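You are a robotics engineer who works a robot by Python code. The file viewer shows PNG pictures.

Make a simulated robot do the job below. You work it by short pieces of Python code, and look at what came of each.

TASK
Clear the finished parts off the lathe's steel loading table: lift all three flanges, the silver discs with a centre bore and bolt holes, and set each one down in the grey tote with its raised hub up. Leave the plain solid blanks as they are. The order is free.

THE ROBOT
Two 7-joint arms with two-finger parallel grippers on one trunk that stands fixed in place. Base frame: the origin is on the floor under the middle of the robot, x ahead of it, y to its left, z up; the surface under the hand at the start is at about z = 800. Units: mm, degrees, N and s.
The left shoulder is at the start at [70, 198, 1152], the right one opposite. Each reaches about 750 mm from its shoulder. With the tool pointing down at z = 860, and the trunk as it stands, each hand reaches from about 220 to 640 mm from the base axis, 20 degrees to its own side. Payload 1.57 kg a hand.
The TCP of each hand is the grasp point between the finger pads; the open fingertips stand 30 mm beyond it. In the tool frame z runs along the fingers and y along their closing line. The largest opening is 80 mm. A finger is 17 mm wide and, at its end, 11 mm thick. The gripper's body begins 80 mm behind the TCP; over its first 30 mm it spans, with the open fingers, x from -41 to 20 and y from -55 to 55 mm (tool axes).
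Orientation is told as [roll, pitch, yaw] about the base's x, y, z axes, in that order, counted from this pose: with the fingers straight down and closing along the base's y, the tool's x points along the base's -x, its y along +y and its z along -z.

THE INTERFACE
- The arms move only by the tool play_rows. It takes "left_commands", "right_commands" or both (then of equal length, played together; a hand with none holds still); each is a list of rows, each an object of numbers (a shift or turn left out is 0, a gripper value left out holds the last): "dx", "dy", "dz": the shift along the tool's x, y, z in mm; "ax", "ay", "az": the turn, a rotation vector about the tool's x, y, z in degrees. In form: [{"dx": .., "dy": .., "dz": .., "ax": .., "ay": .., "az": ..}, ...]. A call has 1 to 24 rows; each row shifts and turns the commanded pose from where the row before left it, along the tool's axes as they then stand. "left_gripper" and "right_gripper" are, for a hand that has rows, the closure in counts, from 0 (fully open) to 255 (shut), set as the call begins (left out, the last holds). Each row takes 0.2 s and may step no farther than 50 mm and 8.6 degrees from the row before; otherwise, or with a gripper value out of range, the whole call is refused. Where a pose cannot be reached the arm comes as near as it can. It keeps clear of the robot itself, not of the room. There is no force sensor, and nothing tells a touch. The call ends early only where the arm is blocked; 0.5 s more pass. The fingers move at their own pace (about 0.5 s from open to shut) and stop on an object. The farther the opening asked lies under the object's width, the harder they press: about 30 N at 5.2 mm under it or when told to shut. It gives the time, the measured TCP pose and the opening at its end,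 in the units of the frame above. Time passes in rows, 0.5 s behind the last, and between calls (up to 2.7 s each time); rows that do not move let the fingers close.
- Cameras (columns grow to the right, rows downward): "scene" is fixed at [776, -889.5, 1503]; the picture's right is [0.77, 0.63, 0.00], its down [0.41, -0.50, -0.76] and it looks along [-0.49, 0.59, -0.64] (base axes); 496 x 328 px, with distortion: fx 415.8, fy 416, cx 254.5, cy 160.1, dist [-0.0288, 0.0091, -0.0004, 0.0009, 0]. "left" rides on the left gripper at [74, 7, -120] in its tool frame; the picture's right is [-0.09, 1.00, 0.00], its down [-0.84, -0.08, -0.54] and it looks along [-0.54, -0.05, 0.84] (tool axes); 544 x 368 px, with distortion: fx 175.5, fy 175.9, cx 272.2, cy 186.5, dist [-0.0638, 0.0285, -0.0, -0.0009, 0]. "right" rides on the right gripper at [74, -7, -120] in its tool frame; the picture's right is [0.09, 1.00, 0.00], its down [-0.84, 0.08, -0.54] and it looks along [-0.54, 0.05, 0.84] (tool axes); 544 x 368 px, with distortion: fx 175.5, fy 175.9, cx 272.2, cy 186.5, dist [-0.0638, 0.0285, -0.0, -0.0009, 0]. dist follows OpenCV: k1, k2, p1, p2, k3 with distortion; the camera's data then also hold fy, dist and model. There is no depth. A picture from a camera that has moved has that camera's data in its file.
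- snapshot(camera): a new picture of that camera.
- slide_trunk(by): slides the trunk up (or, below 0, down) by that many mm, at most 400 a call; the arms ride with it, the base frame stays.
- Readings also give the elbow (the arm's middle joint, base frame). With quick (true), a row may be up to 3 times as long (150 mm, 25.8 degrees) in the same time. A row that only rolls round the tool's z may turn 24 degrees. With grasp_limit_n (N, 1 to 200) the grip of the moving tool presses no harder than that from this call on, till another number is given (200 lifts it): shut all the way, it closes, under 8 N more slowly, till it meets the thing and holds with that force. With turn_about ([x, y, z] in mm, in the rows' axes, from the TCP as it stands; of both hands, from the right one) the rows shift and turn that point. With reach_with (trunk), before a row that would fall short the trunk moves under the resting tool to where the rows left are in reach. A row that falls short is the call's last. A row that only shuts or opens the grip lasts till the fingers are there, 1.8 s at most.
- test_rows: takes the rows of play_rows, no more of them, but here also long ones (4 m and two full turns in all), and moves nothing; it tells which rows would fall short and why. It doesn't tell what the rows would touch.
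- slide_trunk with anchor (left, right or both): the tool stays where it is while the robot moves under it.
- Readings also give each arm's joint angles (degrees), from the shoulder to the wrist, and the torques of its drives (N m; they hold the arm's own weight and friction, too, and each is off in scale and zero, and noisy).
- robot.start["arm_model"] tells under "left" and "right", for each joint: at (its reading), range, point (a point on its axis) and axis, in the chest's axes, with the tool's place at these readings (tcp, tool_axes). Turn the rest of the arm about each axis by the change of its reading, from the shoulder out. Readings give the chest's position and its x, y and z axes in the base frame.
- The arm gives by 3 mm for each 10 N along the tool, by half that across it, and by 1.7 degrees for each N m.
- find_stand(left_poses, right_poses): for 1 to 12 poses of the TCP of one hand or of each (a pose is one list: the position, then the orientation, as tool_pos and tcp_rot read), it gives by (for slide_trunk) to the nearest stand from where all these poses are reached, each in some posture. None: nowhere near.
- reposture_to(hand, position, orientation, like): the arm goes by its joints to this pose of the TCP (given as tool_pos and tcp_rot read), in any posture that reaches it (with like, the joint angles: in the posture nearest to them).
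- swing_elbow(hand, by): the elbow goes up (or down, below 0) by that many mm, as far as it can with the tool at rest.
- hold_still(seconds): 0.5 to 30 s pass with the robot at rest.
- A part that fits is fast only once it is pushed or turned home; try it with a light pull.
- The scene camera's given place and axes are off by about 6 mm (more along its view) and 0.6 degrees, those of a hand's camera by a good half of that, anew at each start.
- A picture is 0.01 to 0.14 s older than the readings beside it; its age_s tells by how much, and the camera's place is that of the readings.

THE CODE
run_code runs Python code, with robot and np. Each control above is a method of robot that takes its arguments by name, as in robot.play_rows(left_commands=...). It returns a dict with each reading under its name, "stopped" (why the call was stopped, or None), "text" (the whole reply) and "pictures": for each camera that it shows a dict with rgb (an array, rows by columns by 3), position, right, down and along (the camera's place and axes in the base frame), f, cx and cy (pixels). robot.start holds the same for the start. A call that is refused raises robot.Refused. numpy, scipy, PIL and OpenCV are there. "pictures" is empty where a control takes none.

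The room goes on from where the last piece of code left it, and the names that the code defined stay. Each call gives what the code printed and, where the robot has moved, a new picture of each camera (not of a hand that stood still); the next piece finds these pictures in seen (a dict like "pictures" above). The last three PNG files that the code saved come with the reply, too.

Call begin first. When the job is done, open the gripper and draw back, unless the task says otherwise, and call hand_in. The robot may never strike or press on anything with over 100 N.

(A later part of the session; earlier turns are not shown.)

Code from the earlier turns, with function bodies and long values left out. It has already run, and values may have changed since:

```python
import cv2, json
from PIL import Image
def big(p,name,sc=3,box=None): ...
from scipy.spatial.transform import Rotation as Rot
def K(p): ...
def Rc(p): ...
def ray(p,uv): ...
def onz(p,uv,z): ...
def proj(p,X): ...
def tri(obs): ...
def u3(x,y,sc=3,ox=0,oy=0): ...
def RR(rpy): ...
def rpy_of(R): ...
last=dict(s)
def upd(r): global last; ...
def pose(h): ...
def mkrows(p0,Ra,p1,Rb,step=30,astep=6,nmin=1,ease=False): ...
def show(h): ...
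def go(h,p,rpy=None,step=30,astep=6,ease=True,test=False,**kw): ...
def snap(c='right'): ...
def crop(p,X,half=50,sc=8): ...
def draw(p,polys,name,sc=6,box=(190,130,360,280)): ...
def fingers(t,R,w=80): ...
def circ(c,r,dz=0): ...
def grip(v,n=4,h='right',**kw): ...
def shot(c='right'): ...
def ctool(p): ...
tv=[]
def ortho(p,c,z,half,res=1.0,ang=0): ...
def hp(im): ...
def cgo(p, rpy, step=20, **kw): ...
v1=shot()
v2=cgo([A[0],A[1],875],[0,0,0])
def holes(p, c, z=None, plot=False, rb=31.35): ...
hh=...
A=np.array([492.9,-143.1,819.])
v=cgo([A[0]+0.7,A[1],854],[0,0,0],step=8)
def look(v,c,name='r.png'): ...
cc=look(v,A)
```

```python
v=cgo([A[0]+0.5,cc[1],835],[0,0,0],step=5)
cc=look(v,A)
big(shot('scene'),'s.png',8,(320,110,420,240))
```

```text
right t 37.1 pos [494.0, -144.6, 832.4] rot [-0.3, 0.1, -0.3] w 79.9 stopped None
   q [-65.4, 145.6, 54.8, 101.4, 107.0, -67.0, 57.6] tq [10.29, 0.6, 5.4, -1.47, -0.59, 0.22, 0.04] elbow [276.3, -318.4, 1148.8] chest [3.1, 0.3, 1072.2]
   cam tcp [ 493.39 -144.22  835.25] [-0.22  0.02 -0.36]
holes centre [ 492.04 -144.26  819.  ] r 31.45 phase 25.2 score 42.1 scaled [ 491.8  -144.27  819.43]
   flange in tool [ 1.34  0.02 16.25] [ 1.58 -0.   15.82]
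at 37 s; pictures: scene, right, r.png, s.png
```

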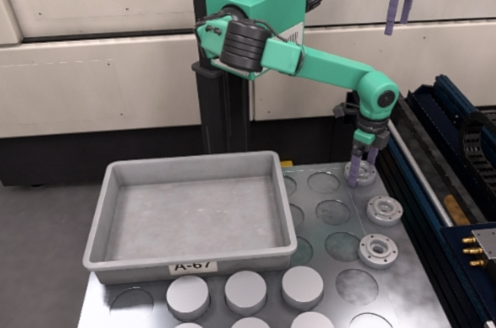

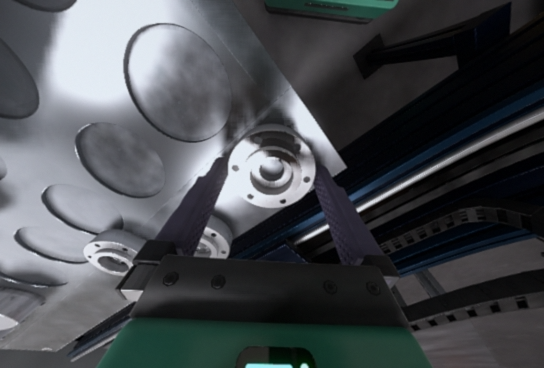

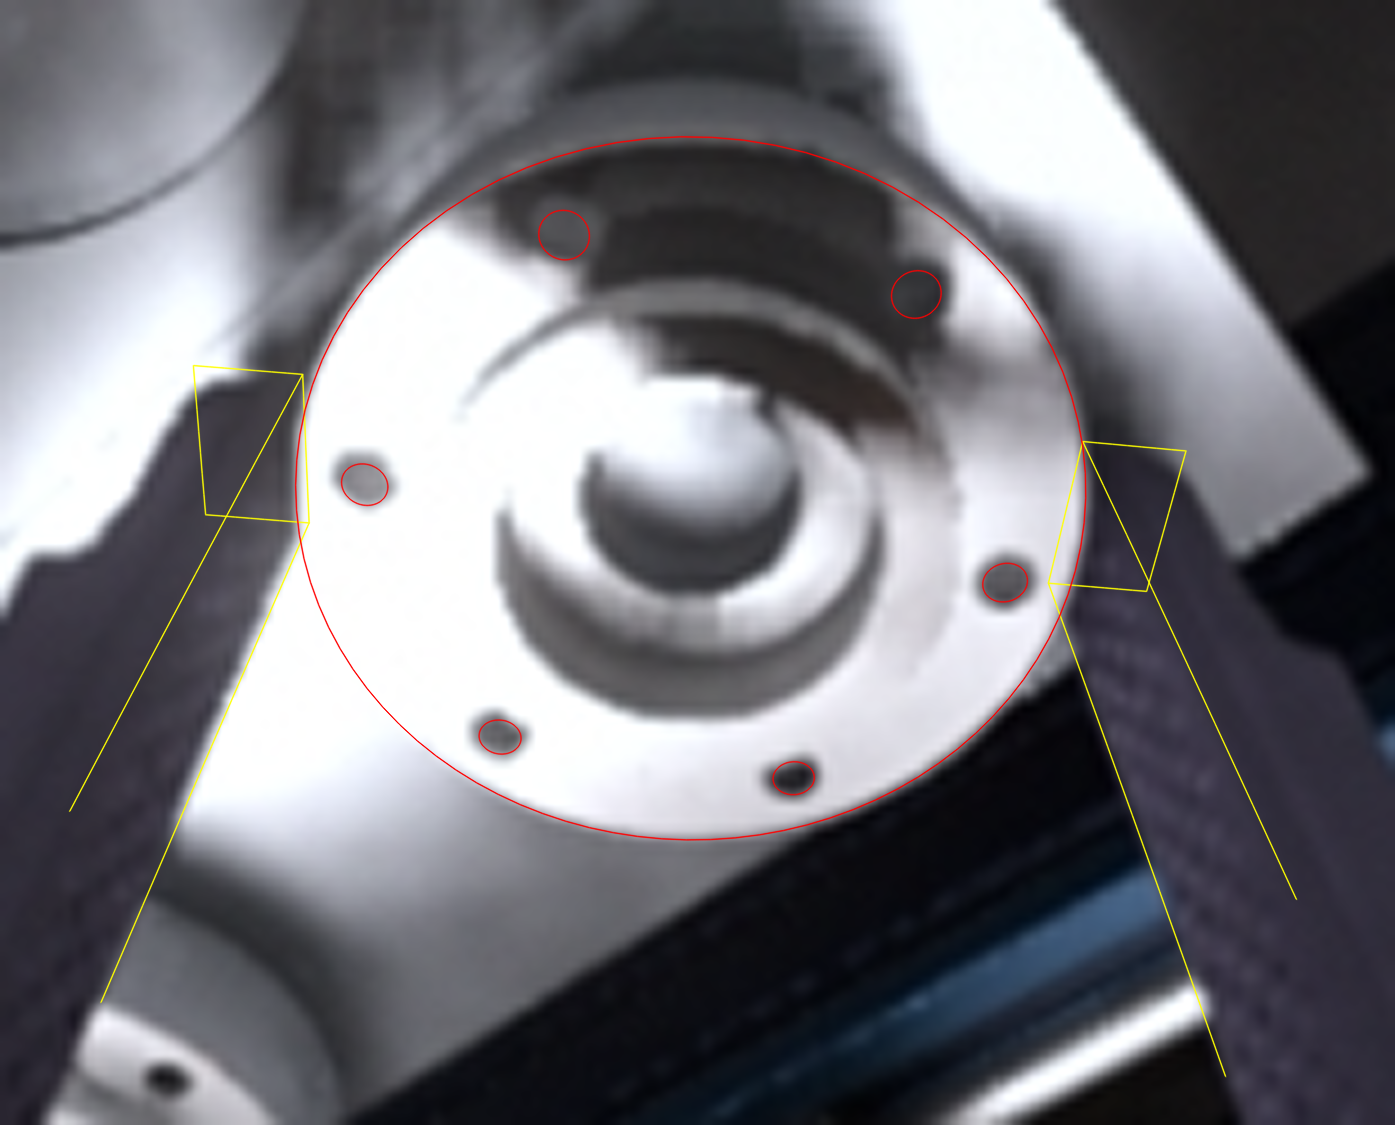

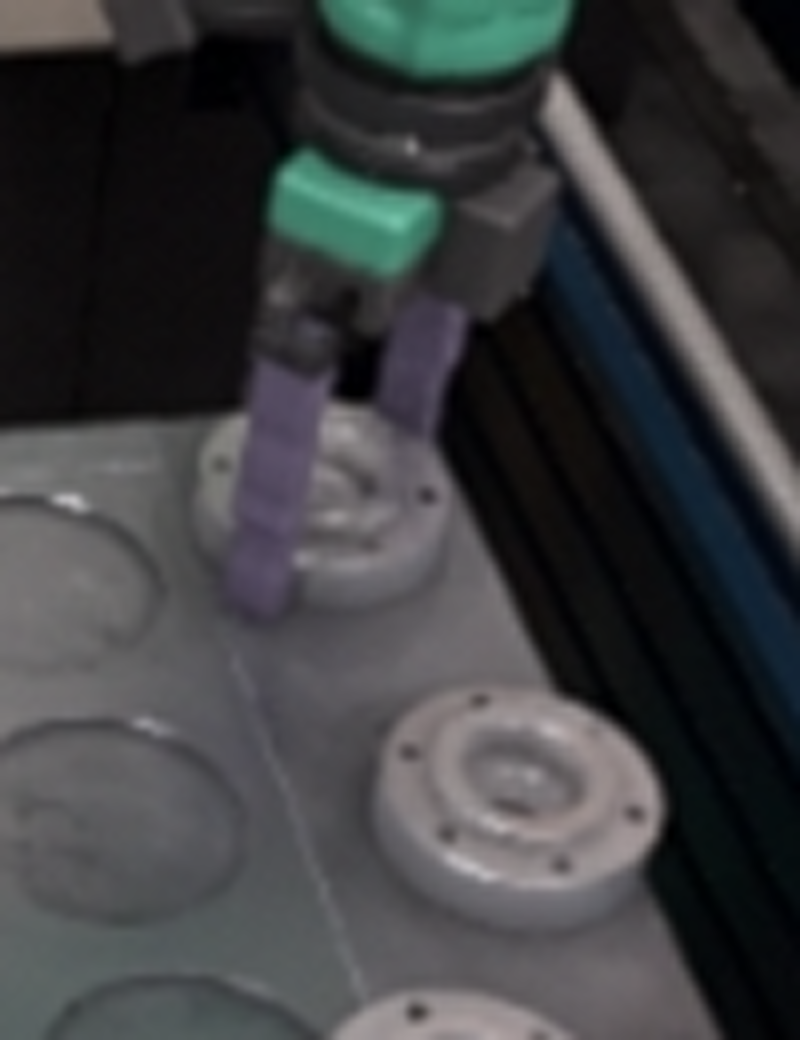

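```python
grip(255,5)
v=shot(); gA=ctool(v)[0]; gAr=np.array(last['right_tool_pos']); look(v,A,'a.png')
v=cgo(gA+[0,0,25],[0,0,0],step=6)
t,R=ctool(v); look(v,t+R@np.array([1.3,0,16.2]),'r.png')
big(shot('scene'),'s.png',8,(320,110,420,240))
```

```text
right t 38.4 pos [491.9, -144.1, 831.5] rot [0.0, -0.1, -0.4] w 74.7 stopped None
   q [-65.1, 145.2, 54.7, 102.0, 106.8, -66.7, 57.8] tq [10.24, 1.39, 5.58, -1.64, -0.54, 0.01, 0.01] elbow [276.0, -322.1, 1150.5] chest [3.1, 0.3, 1072.2]
holes centre [ 493.33 -143.47  819.  ] r 31.62 phase 25.0 score 40.9 scaled [ 492.69 -143.52  820.15]
   flange in tool [ 0.28  0.15 17.22] [ 0.91  0.1  16.07]
right t 40.5 pos [491.4, -143.8, 857.4] rot [0.0, 0.0, 0.2] w 74.7 stopped None
   q [-62.3, 144.5, 56.1, 102.2, 109.3, -69.8, 56.5] tq [10.8, 0.43, 6.2, -1.71, -0.57, 0.05, 0.04] elbow [266.1, -323.9, 1159.6] chest [3.3, 0.3, 1072.2]
   cam tcp [ 493.71 -144.44  859.64] [ 0.06 -0.1   0.11]
holes centre [ 492.81 -144.29  843.44] r 31.48 phase 25.6 score 40.0 scaled [ 492.51 -144.31  843.97]
   flange in tool [ 0.92  0.14 16.2 ] [ 1.22  0.11 15.66]
at 40 s; pictures: scene, right, a.png, r.png, s.png
```

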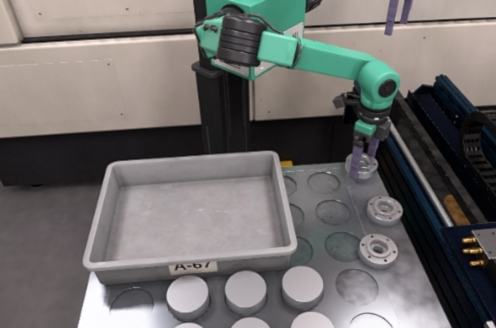

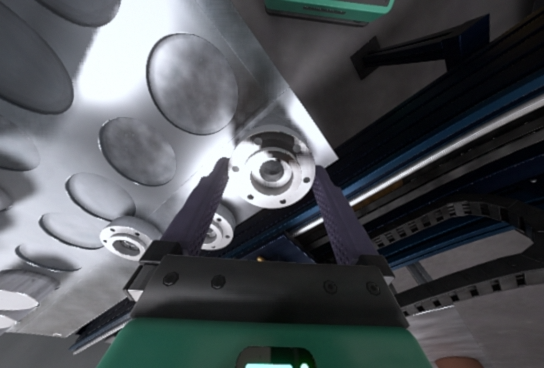

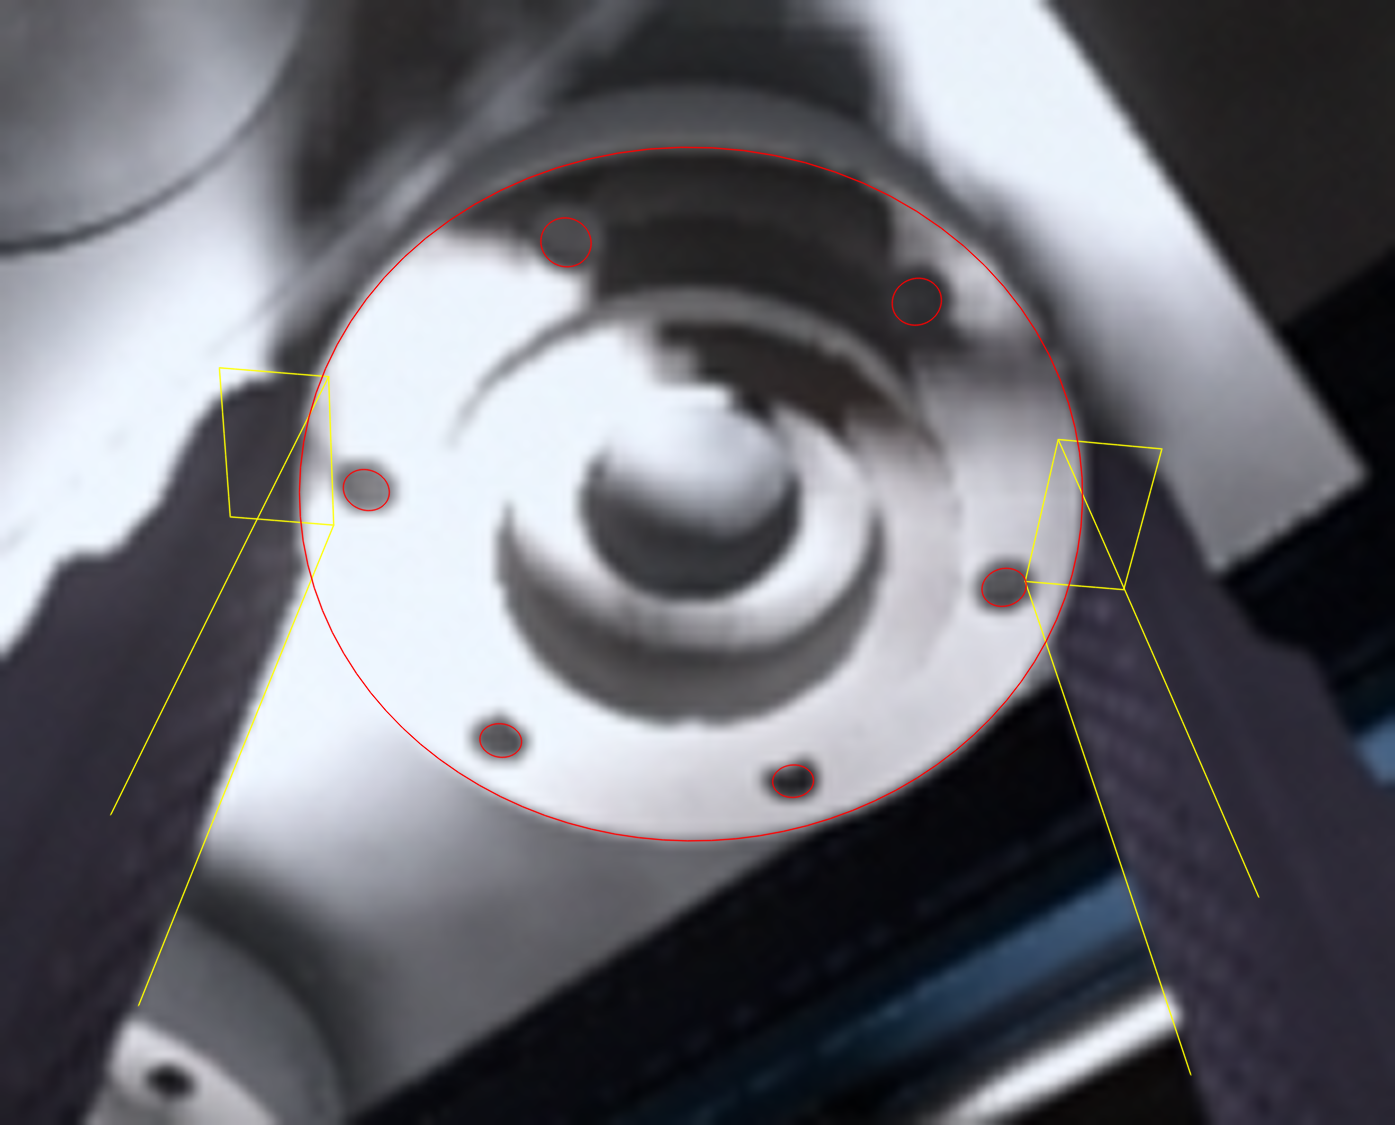

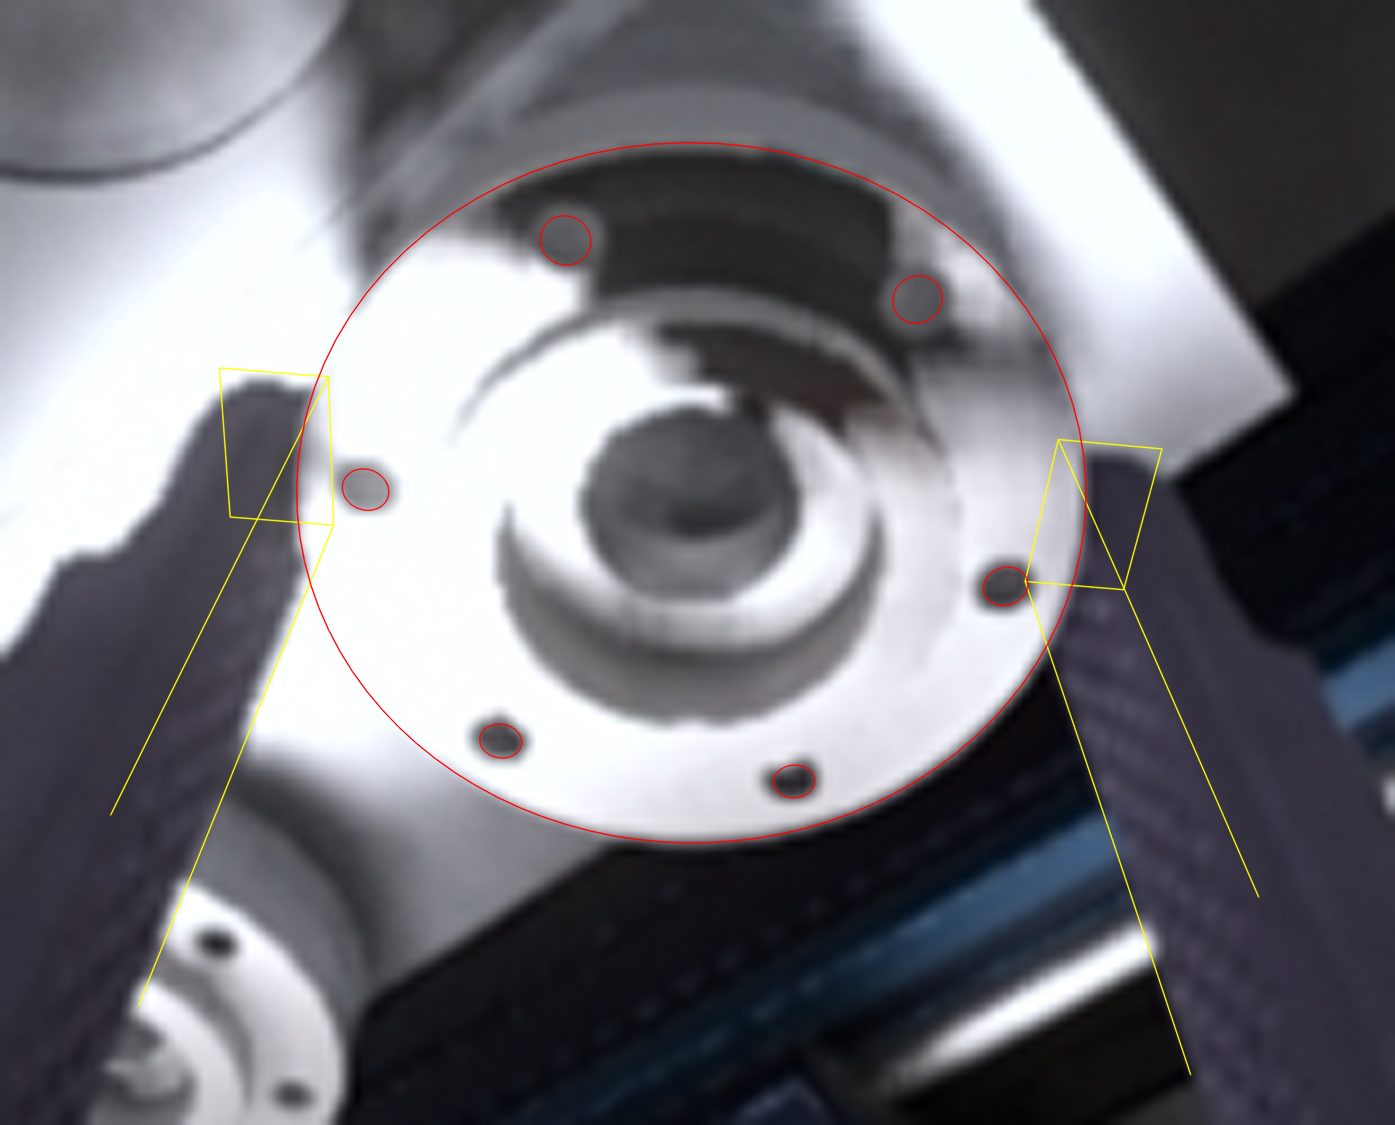

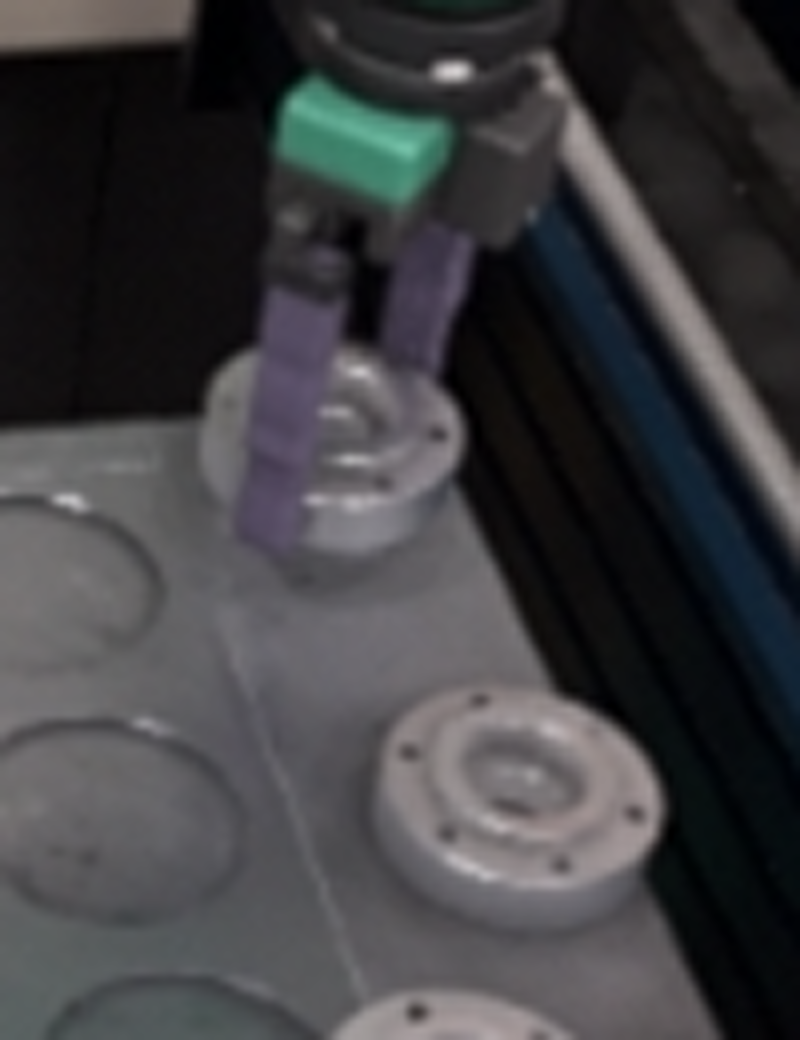

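```python
U=np.array([0.7071,0.7071]);V=np.array([0.7071,-0.7071]);TC=np.array([287,-505.])
spots=[TC+u*U+v*V for u,v in [(-105,15),(0,15),(100,15)]]; print(spots)
go('right',[488,-150,950],[0,0,0],step=20)
r=go('right',[370,-420,950],[0,0,-20],step=25); tv2=[shot()]
if not r['stopped']:
    r=go('right',[*spots[1],950],[0,0,-35],step=25); tv2.append(shot())
if not r['stopped']:
    r=go('right',[*spots[0],945],[0,0,-40],step=25); tv2.append(shot())
```

```text
[array([ 223.36, -589.85]), array([ 297.61, -515.61]), array([ 368.32, -444.9 ])]
right t 42.3 pos [489.6, -149.7, 950.5] rot [0.0, 0.0, 0.2] w 74.7 stopped None
   q [-53.6, 143.1, 62.2, 99.2, 117.5, -82.1, 53.2] tq [10.01, 1.66, 6.06, -2.8, -0.69, 0.05, 0.01] elbow [250.6, -326.2, 1186.9] chest [4.2, -0.5, 1070.3]
right t 46.8 pos [368.0, -419.9, 950.7] rot [-0.2, 0.4, -20.3] w 0.0 stopped None
   q [-29.5, 86.0, 49.3, 115.3, 95.5, -109.5, 43.9] tq [4.44, 7.51, 5.9, 0.39, -0.52, 0.1, 0.03] elbow [89.0, -447.7, 1064.0] chest [2.4, -1.6, 1071.2]
right t 48.8 pos [297.4, -517.6, 950.5] rot [0.2, -0.2, -34.9] w 0.0 stopped None
   q [-54.6, 72.7, 80.1, 110.1, 88.5, -115.7, 38.1] tq [2.22, 6.94, 5.31, 0.76, -0.46, 0.21, -0.03] elbow [34.7, -446.1, 1036.3] chest [1.7, -1.3, 1069.2]
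right t 50.7 pos [224.3, -587.6, 943.2] rot [0.1, 0.0, -40.0] w 0.0 stopped None
   q [-66.6, 64.7, 92.6, 101.3, 84.5, -115.1, 24.6] tq [-0.02, 4.67, 5.59, 1.55, -0.6, 0.21, 0.03] elbow [-4.7, -437.3, 1035.1] chest [1.0, -1.3, 1067.8]
at 51 s; pictures: scene, right
```

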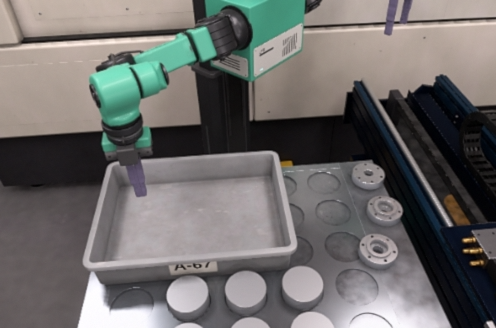

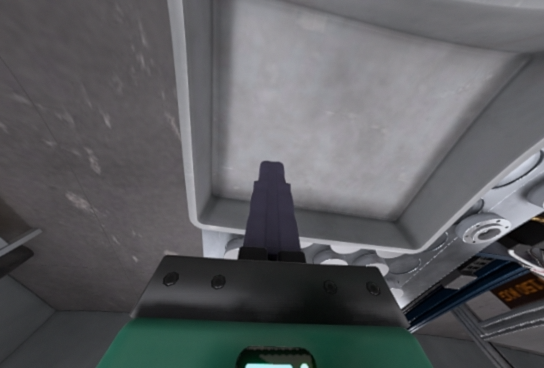

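```python
big(shot('scene'),'s.png',8,(320,145,420,285))
grip(0,3)
r=go('right',[380,-400,960],[0,0,-15],step=35)
r=go('right',[480,-160,930],[0,0,0],step=35)
v=shot(); big(v,'r.png',6,(190,100,370,260))
```

```text
right t 52.1 pos [224.6, -587.3, 942.9] rot [0.0, 0.3, -40.0] w 80.1 stopped None
   q [-66.6, 64.9, 92.5, 101.2, 84.5, -115.2, 24.6] tq [-0.18, 5.07, 5.69, 1.47, -0.55, 0.13, 0.01] elbow [-7.3, -437.3, 1035.3] chest [1.1, -1.3, 1067.8]
right t 54.8 pos [381.2, -400.8, 958.9] rot [-0.1, 0.0, -15.0] w 80.1 stopped None
   q [-56.2, 90.9, 76.0, 115.0, 98.9, -107.6, 42.2] tq [4.82, 4.51, 6.08, 0.12, -0.46, 0.03, 0.05] elbow [102.1, -445.5, 1079.8] chest [2.0, -0.1, 1068.2]
right t 58.4 pos [477.8, -158.8, 933.2] rot [-0.4, -0.2, 0.1] w 80.1 stopped None
   q [-54.0, 139.5, 61.2, 104.4, 114.7, -80.7, 54.9] tq [9.35, 1.04, 5.29, -1.95, -0.66, 0.09, -0.03] elbow [243.2, -339.5, 1179.6] chest [2.9, 0.6, 1066.9]
at 58 s; pictures: scene, right, s.png, r.png
```

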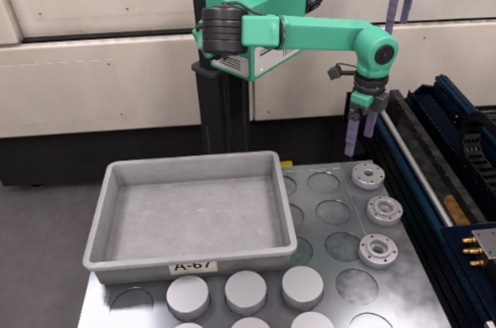

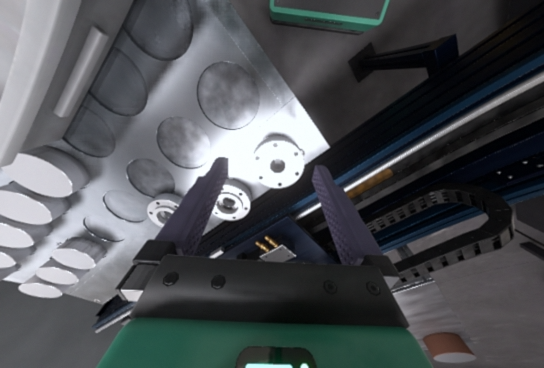

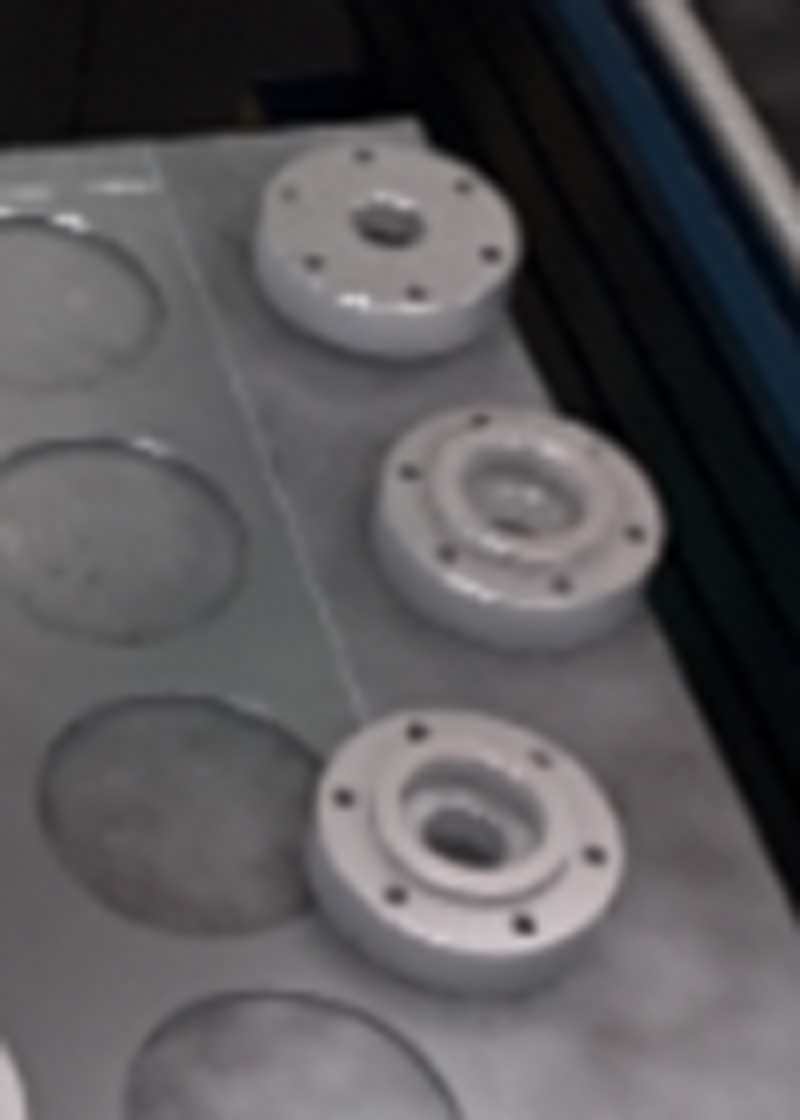

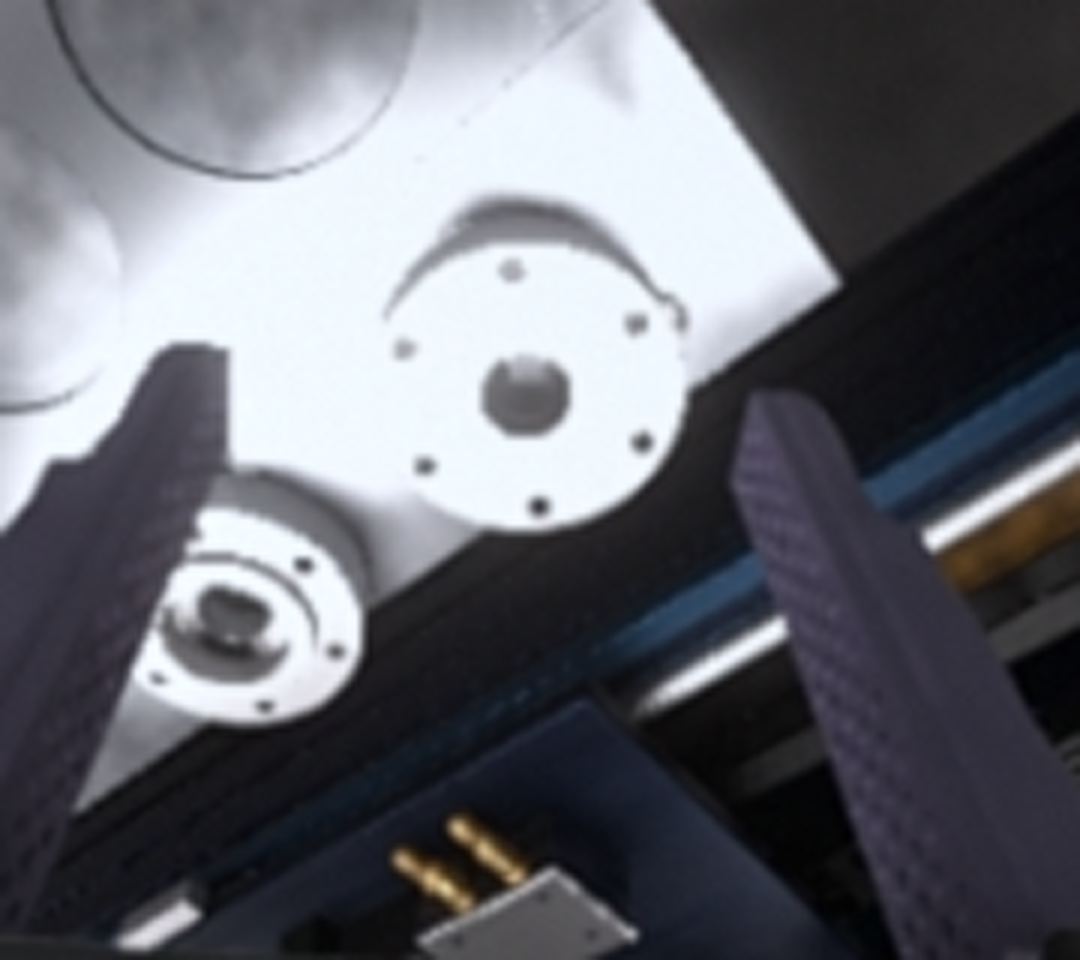

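```python
va=[v]
A2=onz(v,u3(526,395,6,190,100),824); print(A2)
for vv in va: cc,c3,hh=holes(vv,A2)
va.append(cgo([cc[0]-25,cc[1]-15,895],[0,0,-8]))
va.append(cgo([cc[0],cc[1],880],[0,0,-8]))
for vv in va: cc,c3,hh=holes(vv,A2)
draw(va[-1],fingers(*ctool(va[-1]))+[(circ(cc,38),(255,0,0)),(circ(cc,38,-19),(0,160,0))]+[(circ(h,2.2),(255,0,0)) for h in hh],'r.png',9,(195,105,350,230));
big(va[1],'a.png',8,(220,100,380,230))
```

```text
[ 515.15 -146.86  824.  ]
holes centre [ 515.65 -146.76  824.  ] r 31.21 phase 12.3 score 43.4 scaled [ 516.13 -146.69  823.01]
right t 59.8 pos [490.6, -162.3, 892.6] rot [0.1, -0.1, -7.8] w 80.1 stopped None
   q [-57.7, 140.7, 57.6, 103.1, 111.9, -74.9, 61.6] tq [9.52, 1.17, 5.48, -1.88, -0.66, 0.18, 0.04] elbow [253.2, -337.7, 1166.0] chest [2.9, 0.5, 1066.9]
   cam tcp [ 491.09 -162.73  895.49] [ 0.24 -0.36 -7.83]
right t 61.0 pos [514.4, -146.0, 878.0] rot [-0.2, 0.2, -7.9] w 80.1 stopped None
   q [-63.6, 146.9, 60.1, 93.9, 111.5, -75.1, 60.1] tq [10.31, 1.24, 5.3, -2.3, -0.51, 0.04, 0.05] elbow [273.9, -316.9, 1153.8] chest [2.8, 0.7, 1066.9]
   cam tcp [ 514.79 -146.9   879.76] [-0.27  0.16 -7.89]
holes centre [ 515.65 -146.76  824.  ] r 31.21 phase 12.3 score 43.4 scaled [ 516.13 -146.69  823.01]
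holes centre [ 516.93 -147.86  824.  ] r 31.48 phase 12.4 score 45.4 scaled [ 516.53 -147.9   824.76]
holes centre [ 515.29 -148.42  824.  ] r 31.36 phase 12.3 score 46.0 scaled [ 515.26 -148.42  824.05]
at 61 s; pictures: scene, right, r.png, a.png
```

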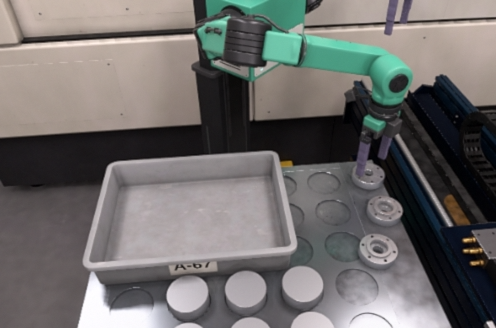

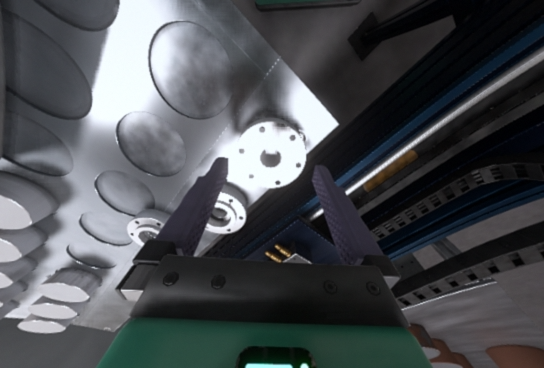

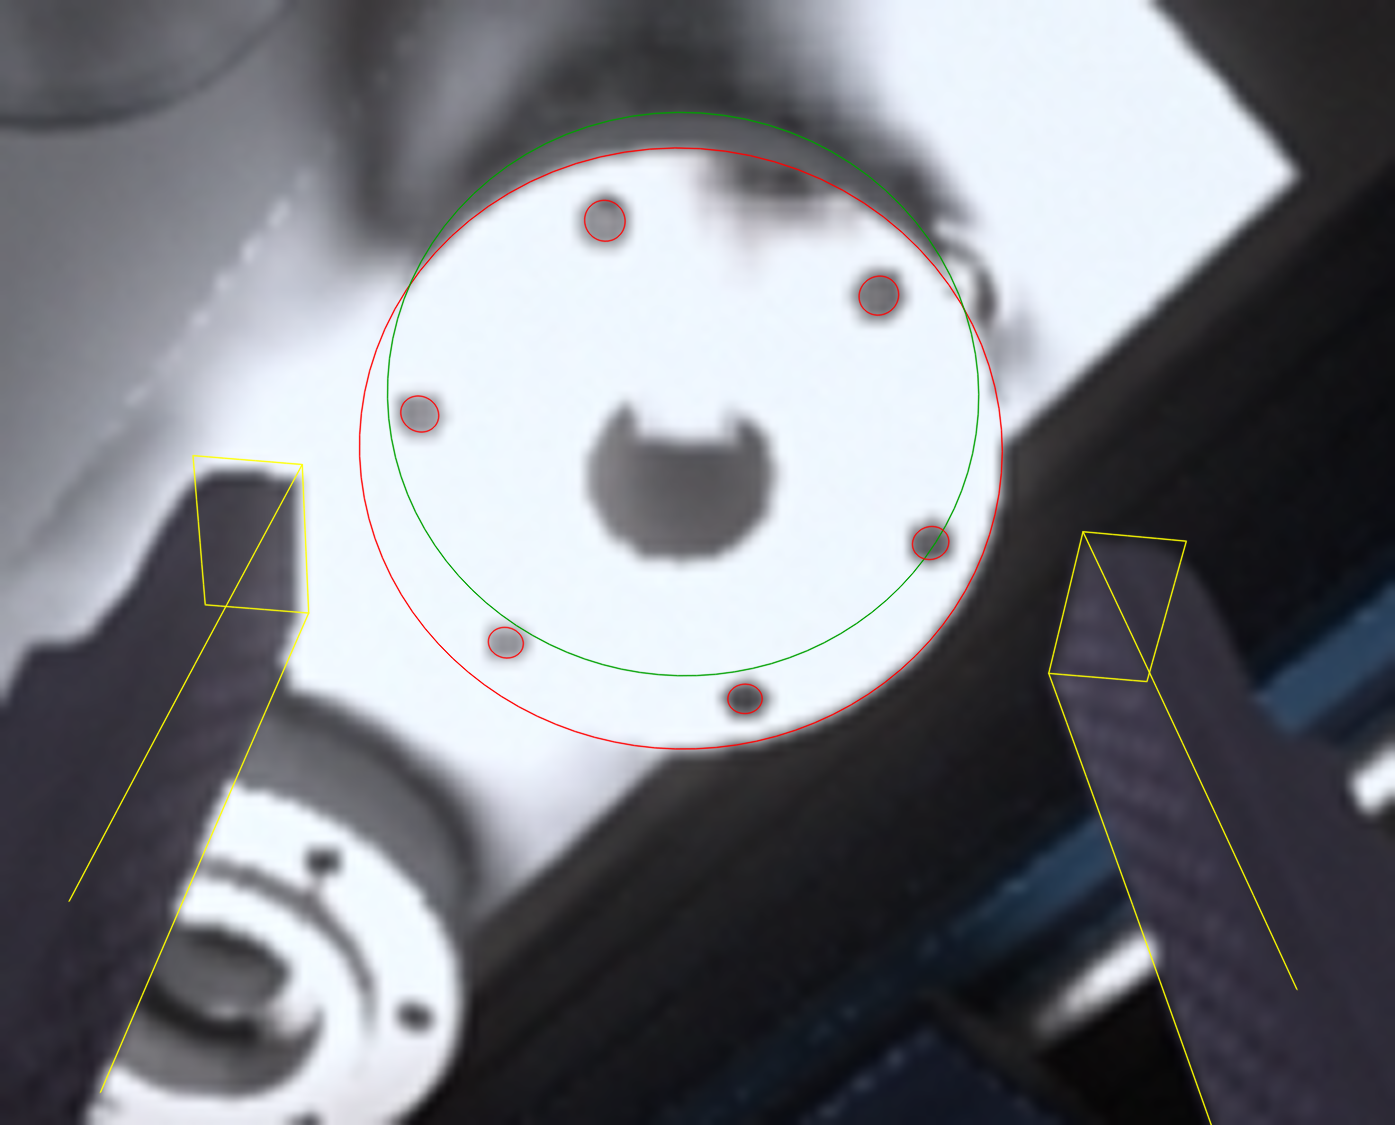

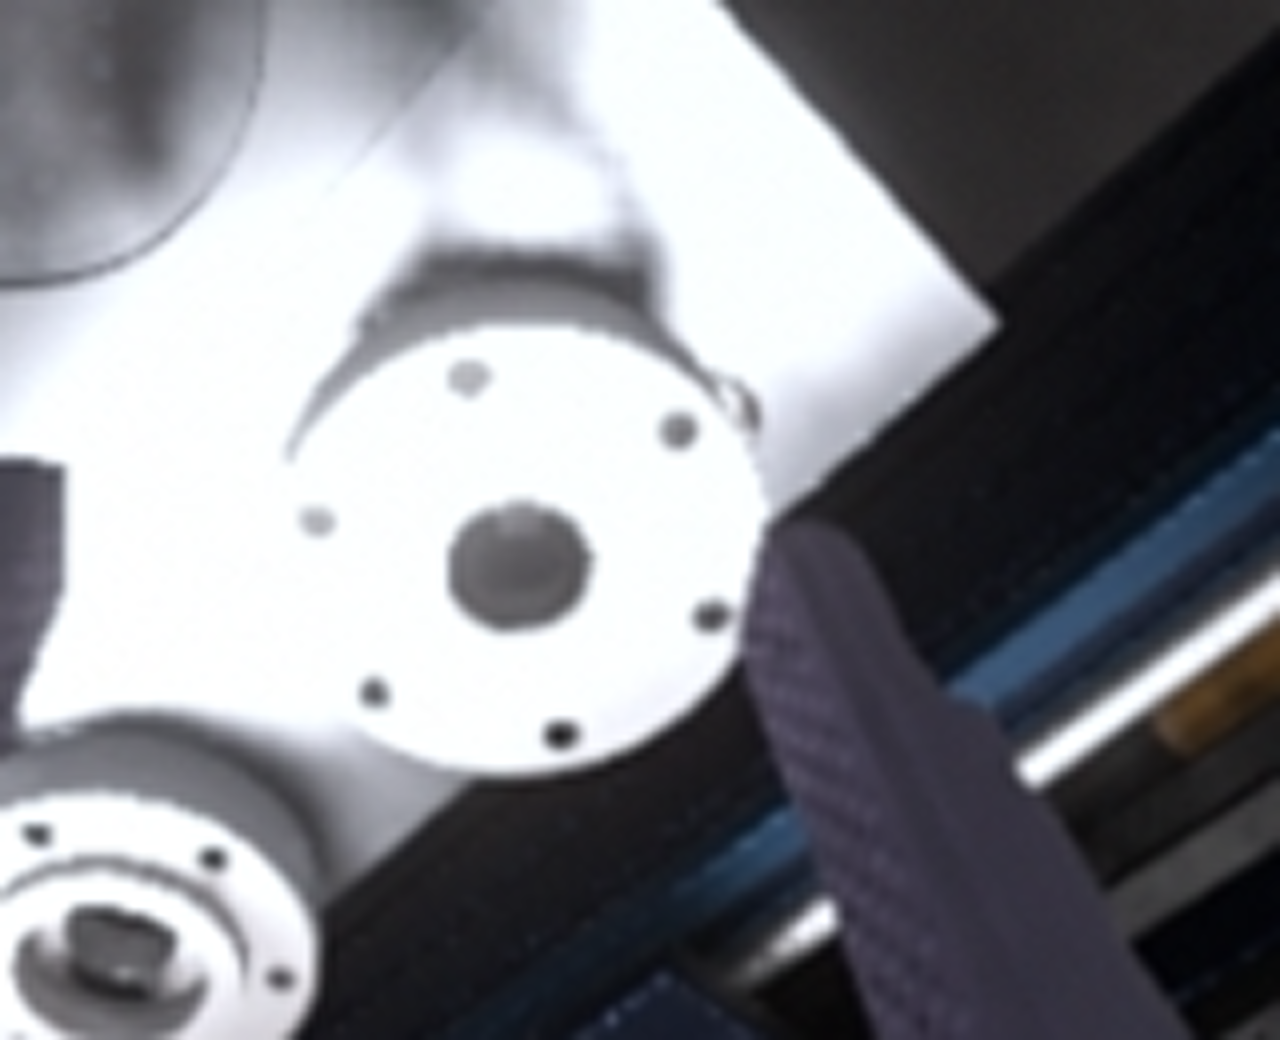

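```python
upd(robot.swing_elbow(hand='right',by=-45)); show('right')
A2=np.array([515.7,-147.8,824.])
v=cgo([A2[0],A2[1],859],[0,0,-8],step=8)
cc=look(v,A2)
print(robot.test_rows(right_commands=[dict(dz=12.),dict(dz=14.)])['text'])
```

```text
right t 61.4 pos [514.6, -148.6, 877.4] rot [-0.3, 0.4, -8.3] w 80.1 stopped None
   q [-63.6, 146.9, 60.1, 93.8, 111.6, -75.2, 60.3] tq [10.77, 0.54, 5.62, -1.76, -0.56, 0.15, 0.04] elbow [273.9, -316.9, 1153.8] chest [3.1, 0.7, 1066.8]
right t 62.7 pos [513.9, -147.8, 855.8] rot [-0.1, 0.3, -8.0] w 80.1 stopped None
   q [-65.4, 146.9, 58.7, 94.6, 110.0, -72.2, 60.6] tq [10.82, 0.52, 5.3, -1.72, -0.62, 0.17, 0.05] elbow [275.3, -315.8, 1147.2] chest [3.2, 0.7, 1066.8]
   cam tcp [ 514.77 -147.25  860.05] [ 0.12  0.12 -8.  ]
holes centre [ 516.45 -148.15  824.  ] r 31.57 phase 12.3 score 46.9 scaled [ 515.91 -148.12  825.1 ]
   flange in tool [-1.87 -0.74 36.04] [-1.33 -0.77 34.95]
right hand would fall short: row 1, 2 (row 1: joint 1, 2 at its end (1 is at the shoulder); short by 6.0 mm and 0.0 degrees; another posture of the arm reaches the last pose; with reach_with the robot looks for a place from which the rows are in reach)
at 63 s; pictures: scene, right, r.png
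```

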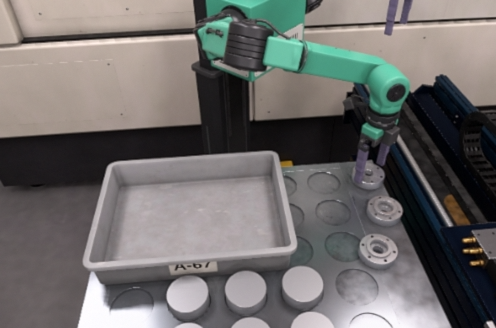

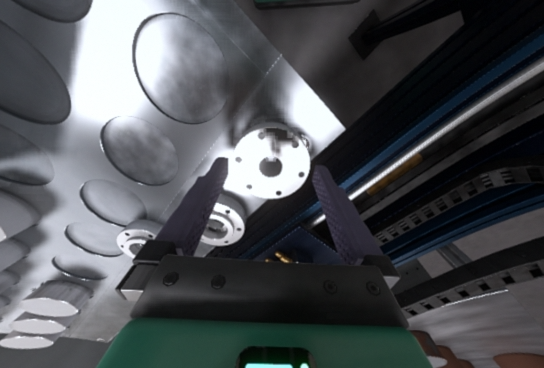

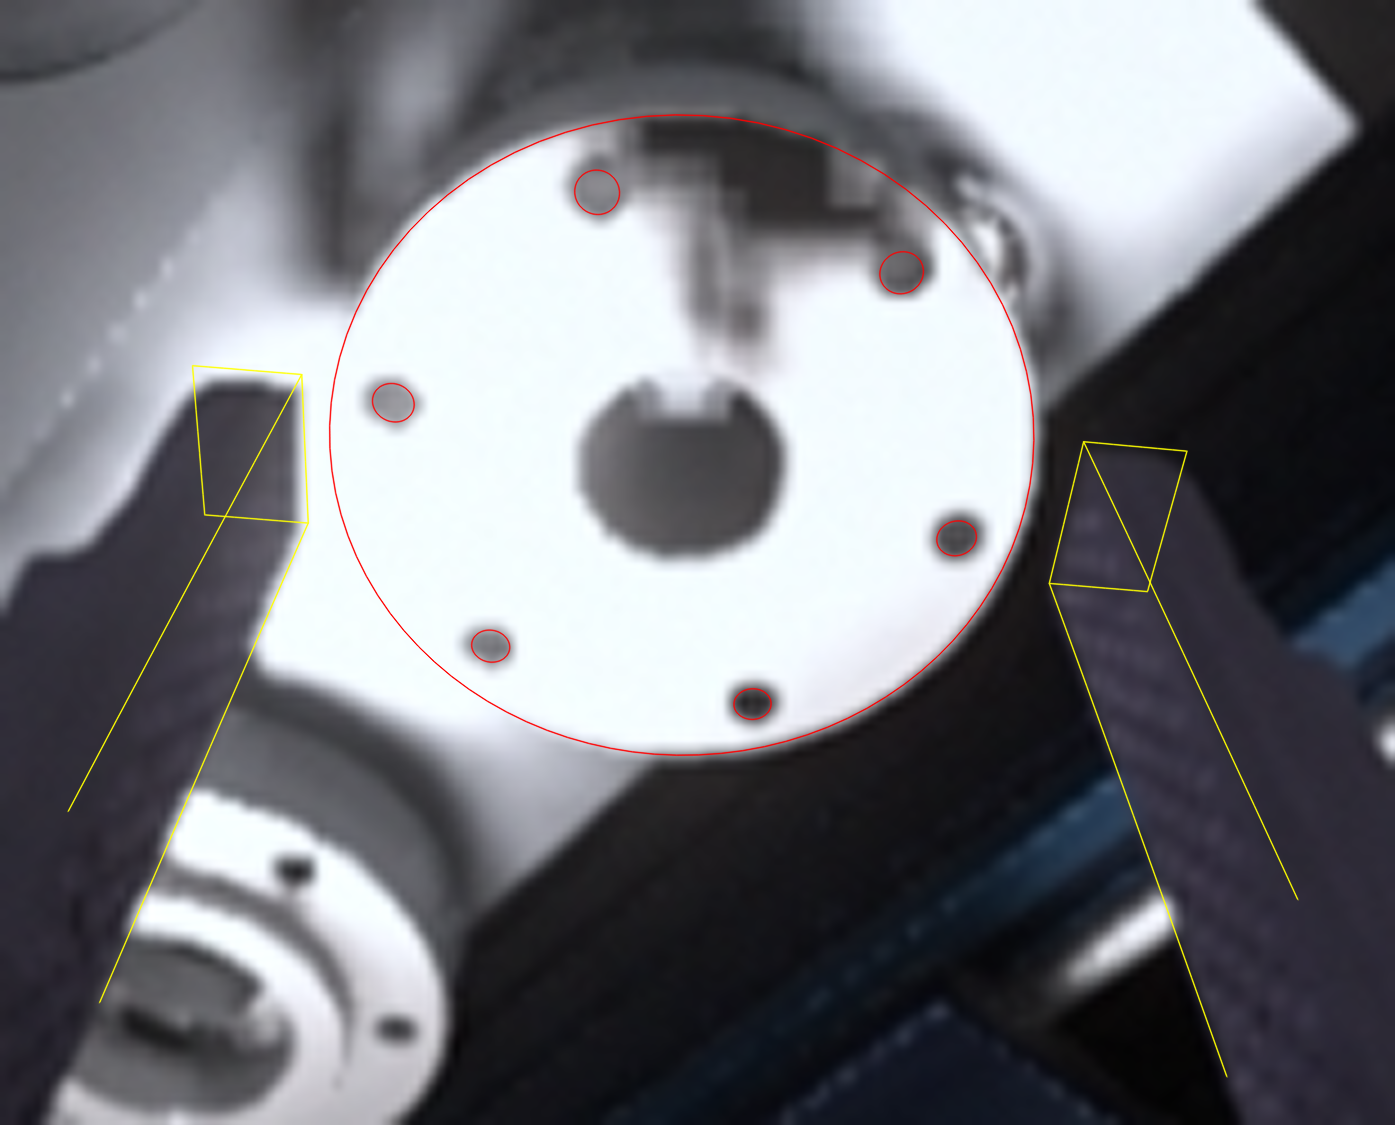

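```python
v=cgo([A2[0]-25,A2[1]-15,935],[0,0,-8],step=25)
upd(robot.slide_trunk(by=-50)); show('right')
go('right',[A2[0],A2[1],832],[0,0,-8],test=True,step=10)
go('right',[A2[0],A2[1],832],[0,-6,-8],test=True,step=10)
```

```text
right t 64.3 pos [488.8, -164.5, 932.4] rot [0.0, 0.2, -8.0] w 80.1 stopped None
   q [-55.5, 140.0, 62.2, 101.0, 114.7, -81.5, 60.8] tq [9.16, 1.94, 5.73, -2.47, -0.53, 0.03, -0.02] elbow [248.6, -341.5, 1176.2] chest [2.9, 0.6, 1066.9]
   cam tcp [ 489.95 -163.66  935.52] [ 0.09  0.07 -8.11]
right t 65.5 pos [488.3, -163.6, 883.8] rot [0.0, 0.2, -8.0] w 80.1 stopped None
   q [-56.1, 139.9, 62.6, 100.9, 114.3, -81.8, 60.9] tq [8.91, 1.81, 5.36, -2.12, -0.64, 0.21, -0.02] elbow [250.3, -338.3, 1122.7] chest [2.5, -0.2, 1019.2]
every row is in reach
every row is in reach
at 66 s; pictures: scene, right, left
```

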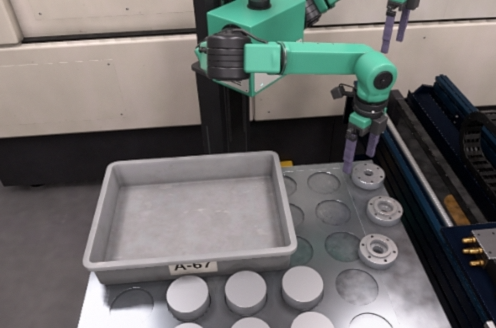

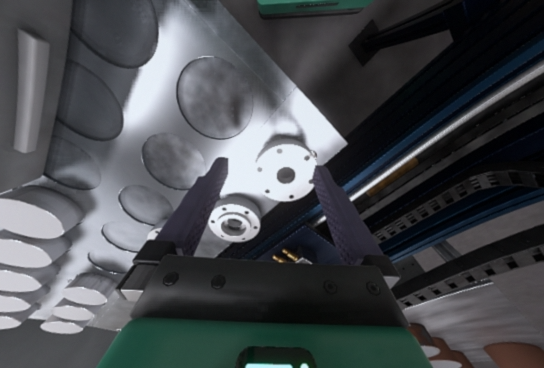

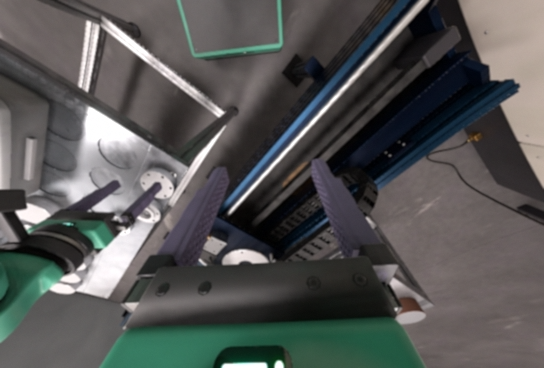

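```python
def rel(d,w=(0,0,0),n=None,step=6,**kw):
    # shift d in the tool frame
    rows=mkrows([0,0,0],np.eye(3),d,Rot.from_rotvec(w,degrees=True).as_matrix(),step,5,ease=True)
    for i in range(0,len(rows),24):
        r=upd(robot.play_rows(right_commands=rows[i:i+24],**kw))
        if r['stopped']: break
    show('right'); q=shot(); t,R=ctool(q); print('   cam tcp',t,rpy_of(R)); return q
def intool(v,c):
    cc,c3,hh=holes(v,c); t,R=ctool(v); d=R.T@((cc+c3)/2-t); print('   in tool',d); return d
v=cgo([A2[0],A2[1],872],[0,0,-8],step=12)
d=intool(v,A2)
v=rel(d-[0,0,35]); d=intool(v,A2); look(v,A2)
print(robot.test_rows(right_commands=[dict(dz=12.),dict(dz=13.)])['text'])
```

```text
right t 66.9 pos [513.3, -149.5, 867.8] rot [-0.2, -0.1, -7.9] w 80.1 stopped None
   q [-60.2, 146.2, 62.7, 93.2, 113.8, -80.0, 59.2] tq [10.24, 0.83, 5.52, -1.89, -0.67, 0.19, 0.05] elbow [271.0, -318.9, 1116.2] chest [2.8, -0.1, 1019.2]
   cam tcp [ 514.93 -149.57  870.32] [-0.23 -0.1  -7.88]
holes centre [ 516.42 -148.3   824.  ] r 31.48 phase 12.4 score 45.6 scaled [ 516.12 -148.29  824.66]
   in tool [-1.07  1.63 45.98]
right t 67.8 pos [515.3, -147.4, 858.0] rot [-0.2, -0.1, -8.0] w 80.1 stopped None
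   q [-61.4, 146.9, 62.1, 92.8, 113.2, -78.7, 59.4] tq [10.31, 1.07, 5.64, -1.87, -0.65, 0.21, 0.06] elbow [273.5, -314.2, 1116.6] chest [2.9, -0.0, 1019.2]
   cam tcp [ 516.76 -146.54  858.9 ] [-0.29 -0.17 -8.07]
holes centre [ 515.7  -147.69  824.  ] r 31.21 phase 12.3 score 46.1 scaled [ 516.02 -147.72  823.34]
   in tool [ 0.83 -1.1  35.23]
holes centre [ 515.7  -147.69  824.  ] r 31.21 phase 12.3 score 46.1 scaled [ 516.02 -147.72  823.34]
   flange in tool [ 0.99 -1.11 34.9 ] [ 0.67 -1.09 35.57]
every row is in reach
at 68 s; pictures: scene, right, r.png
```

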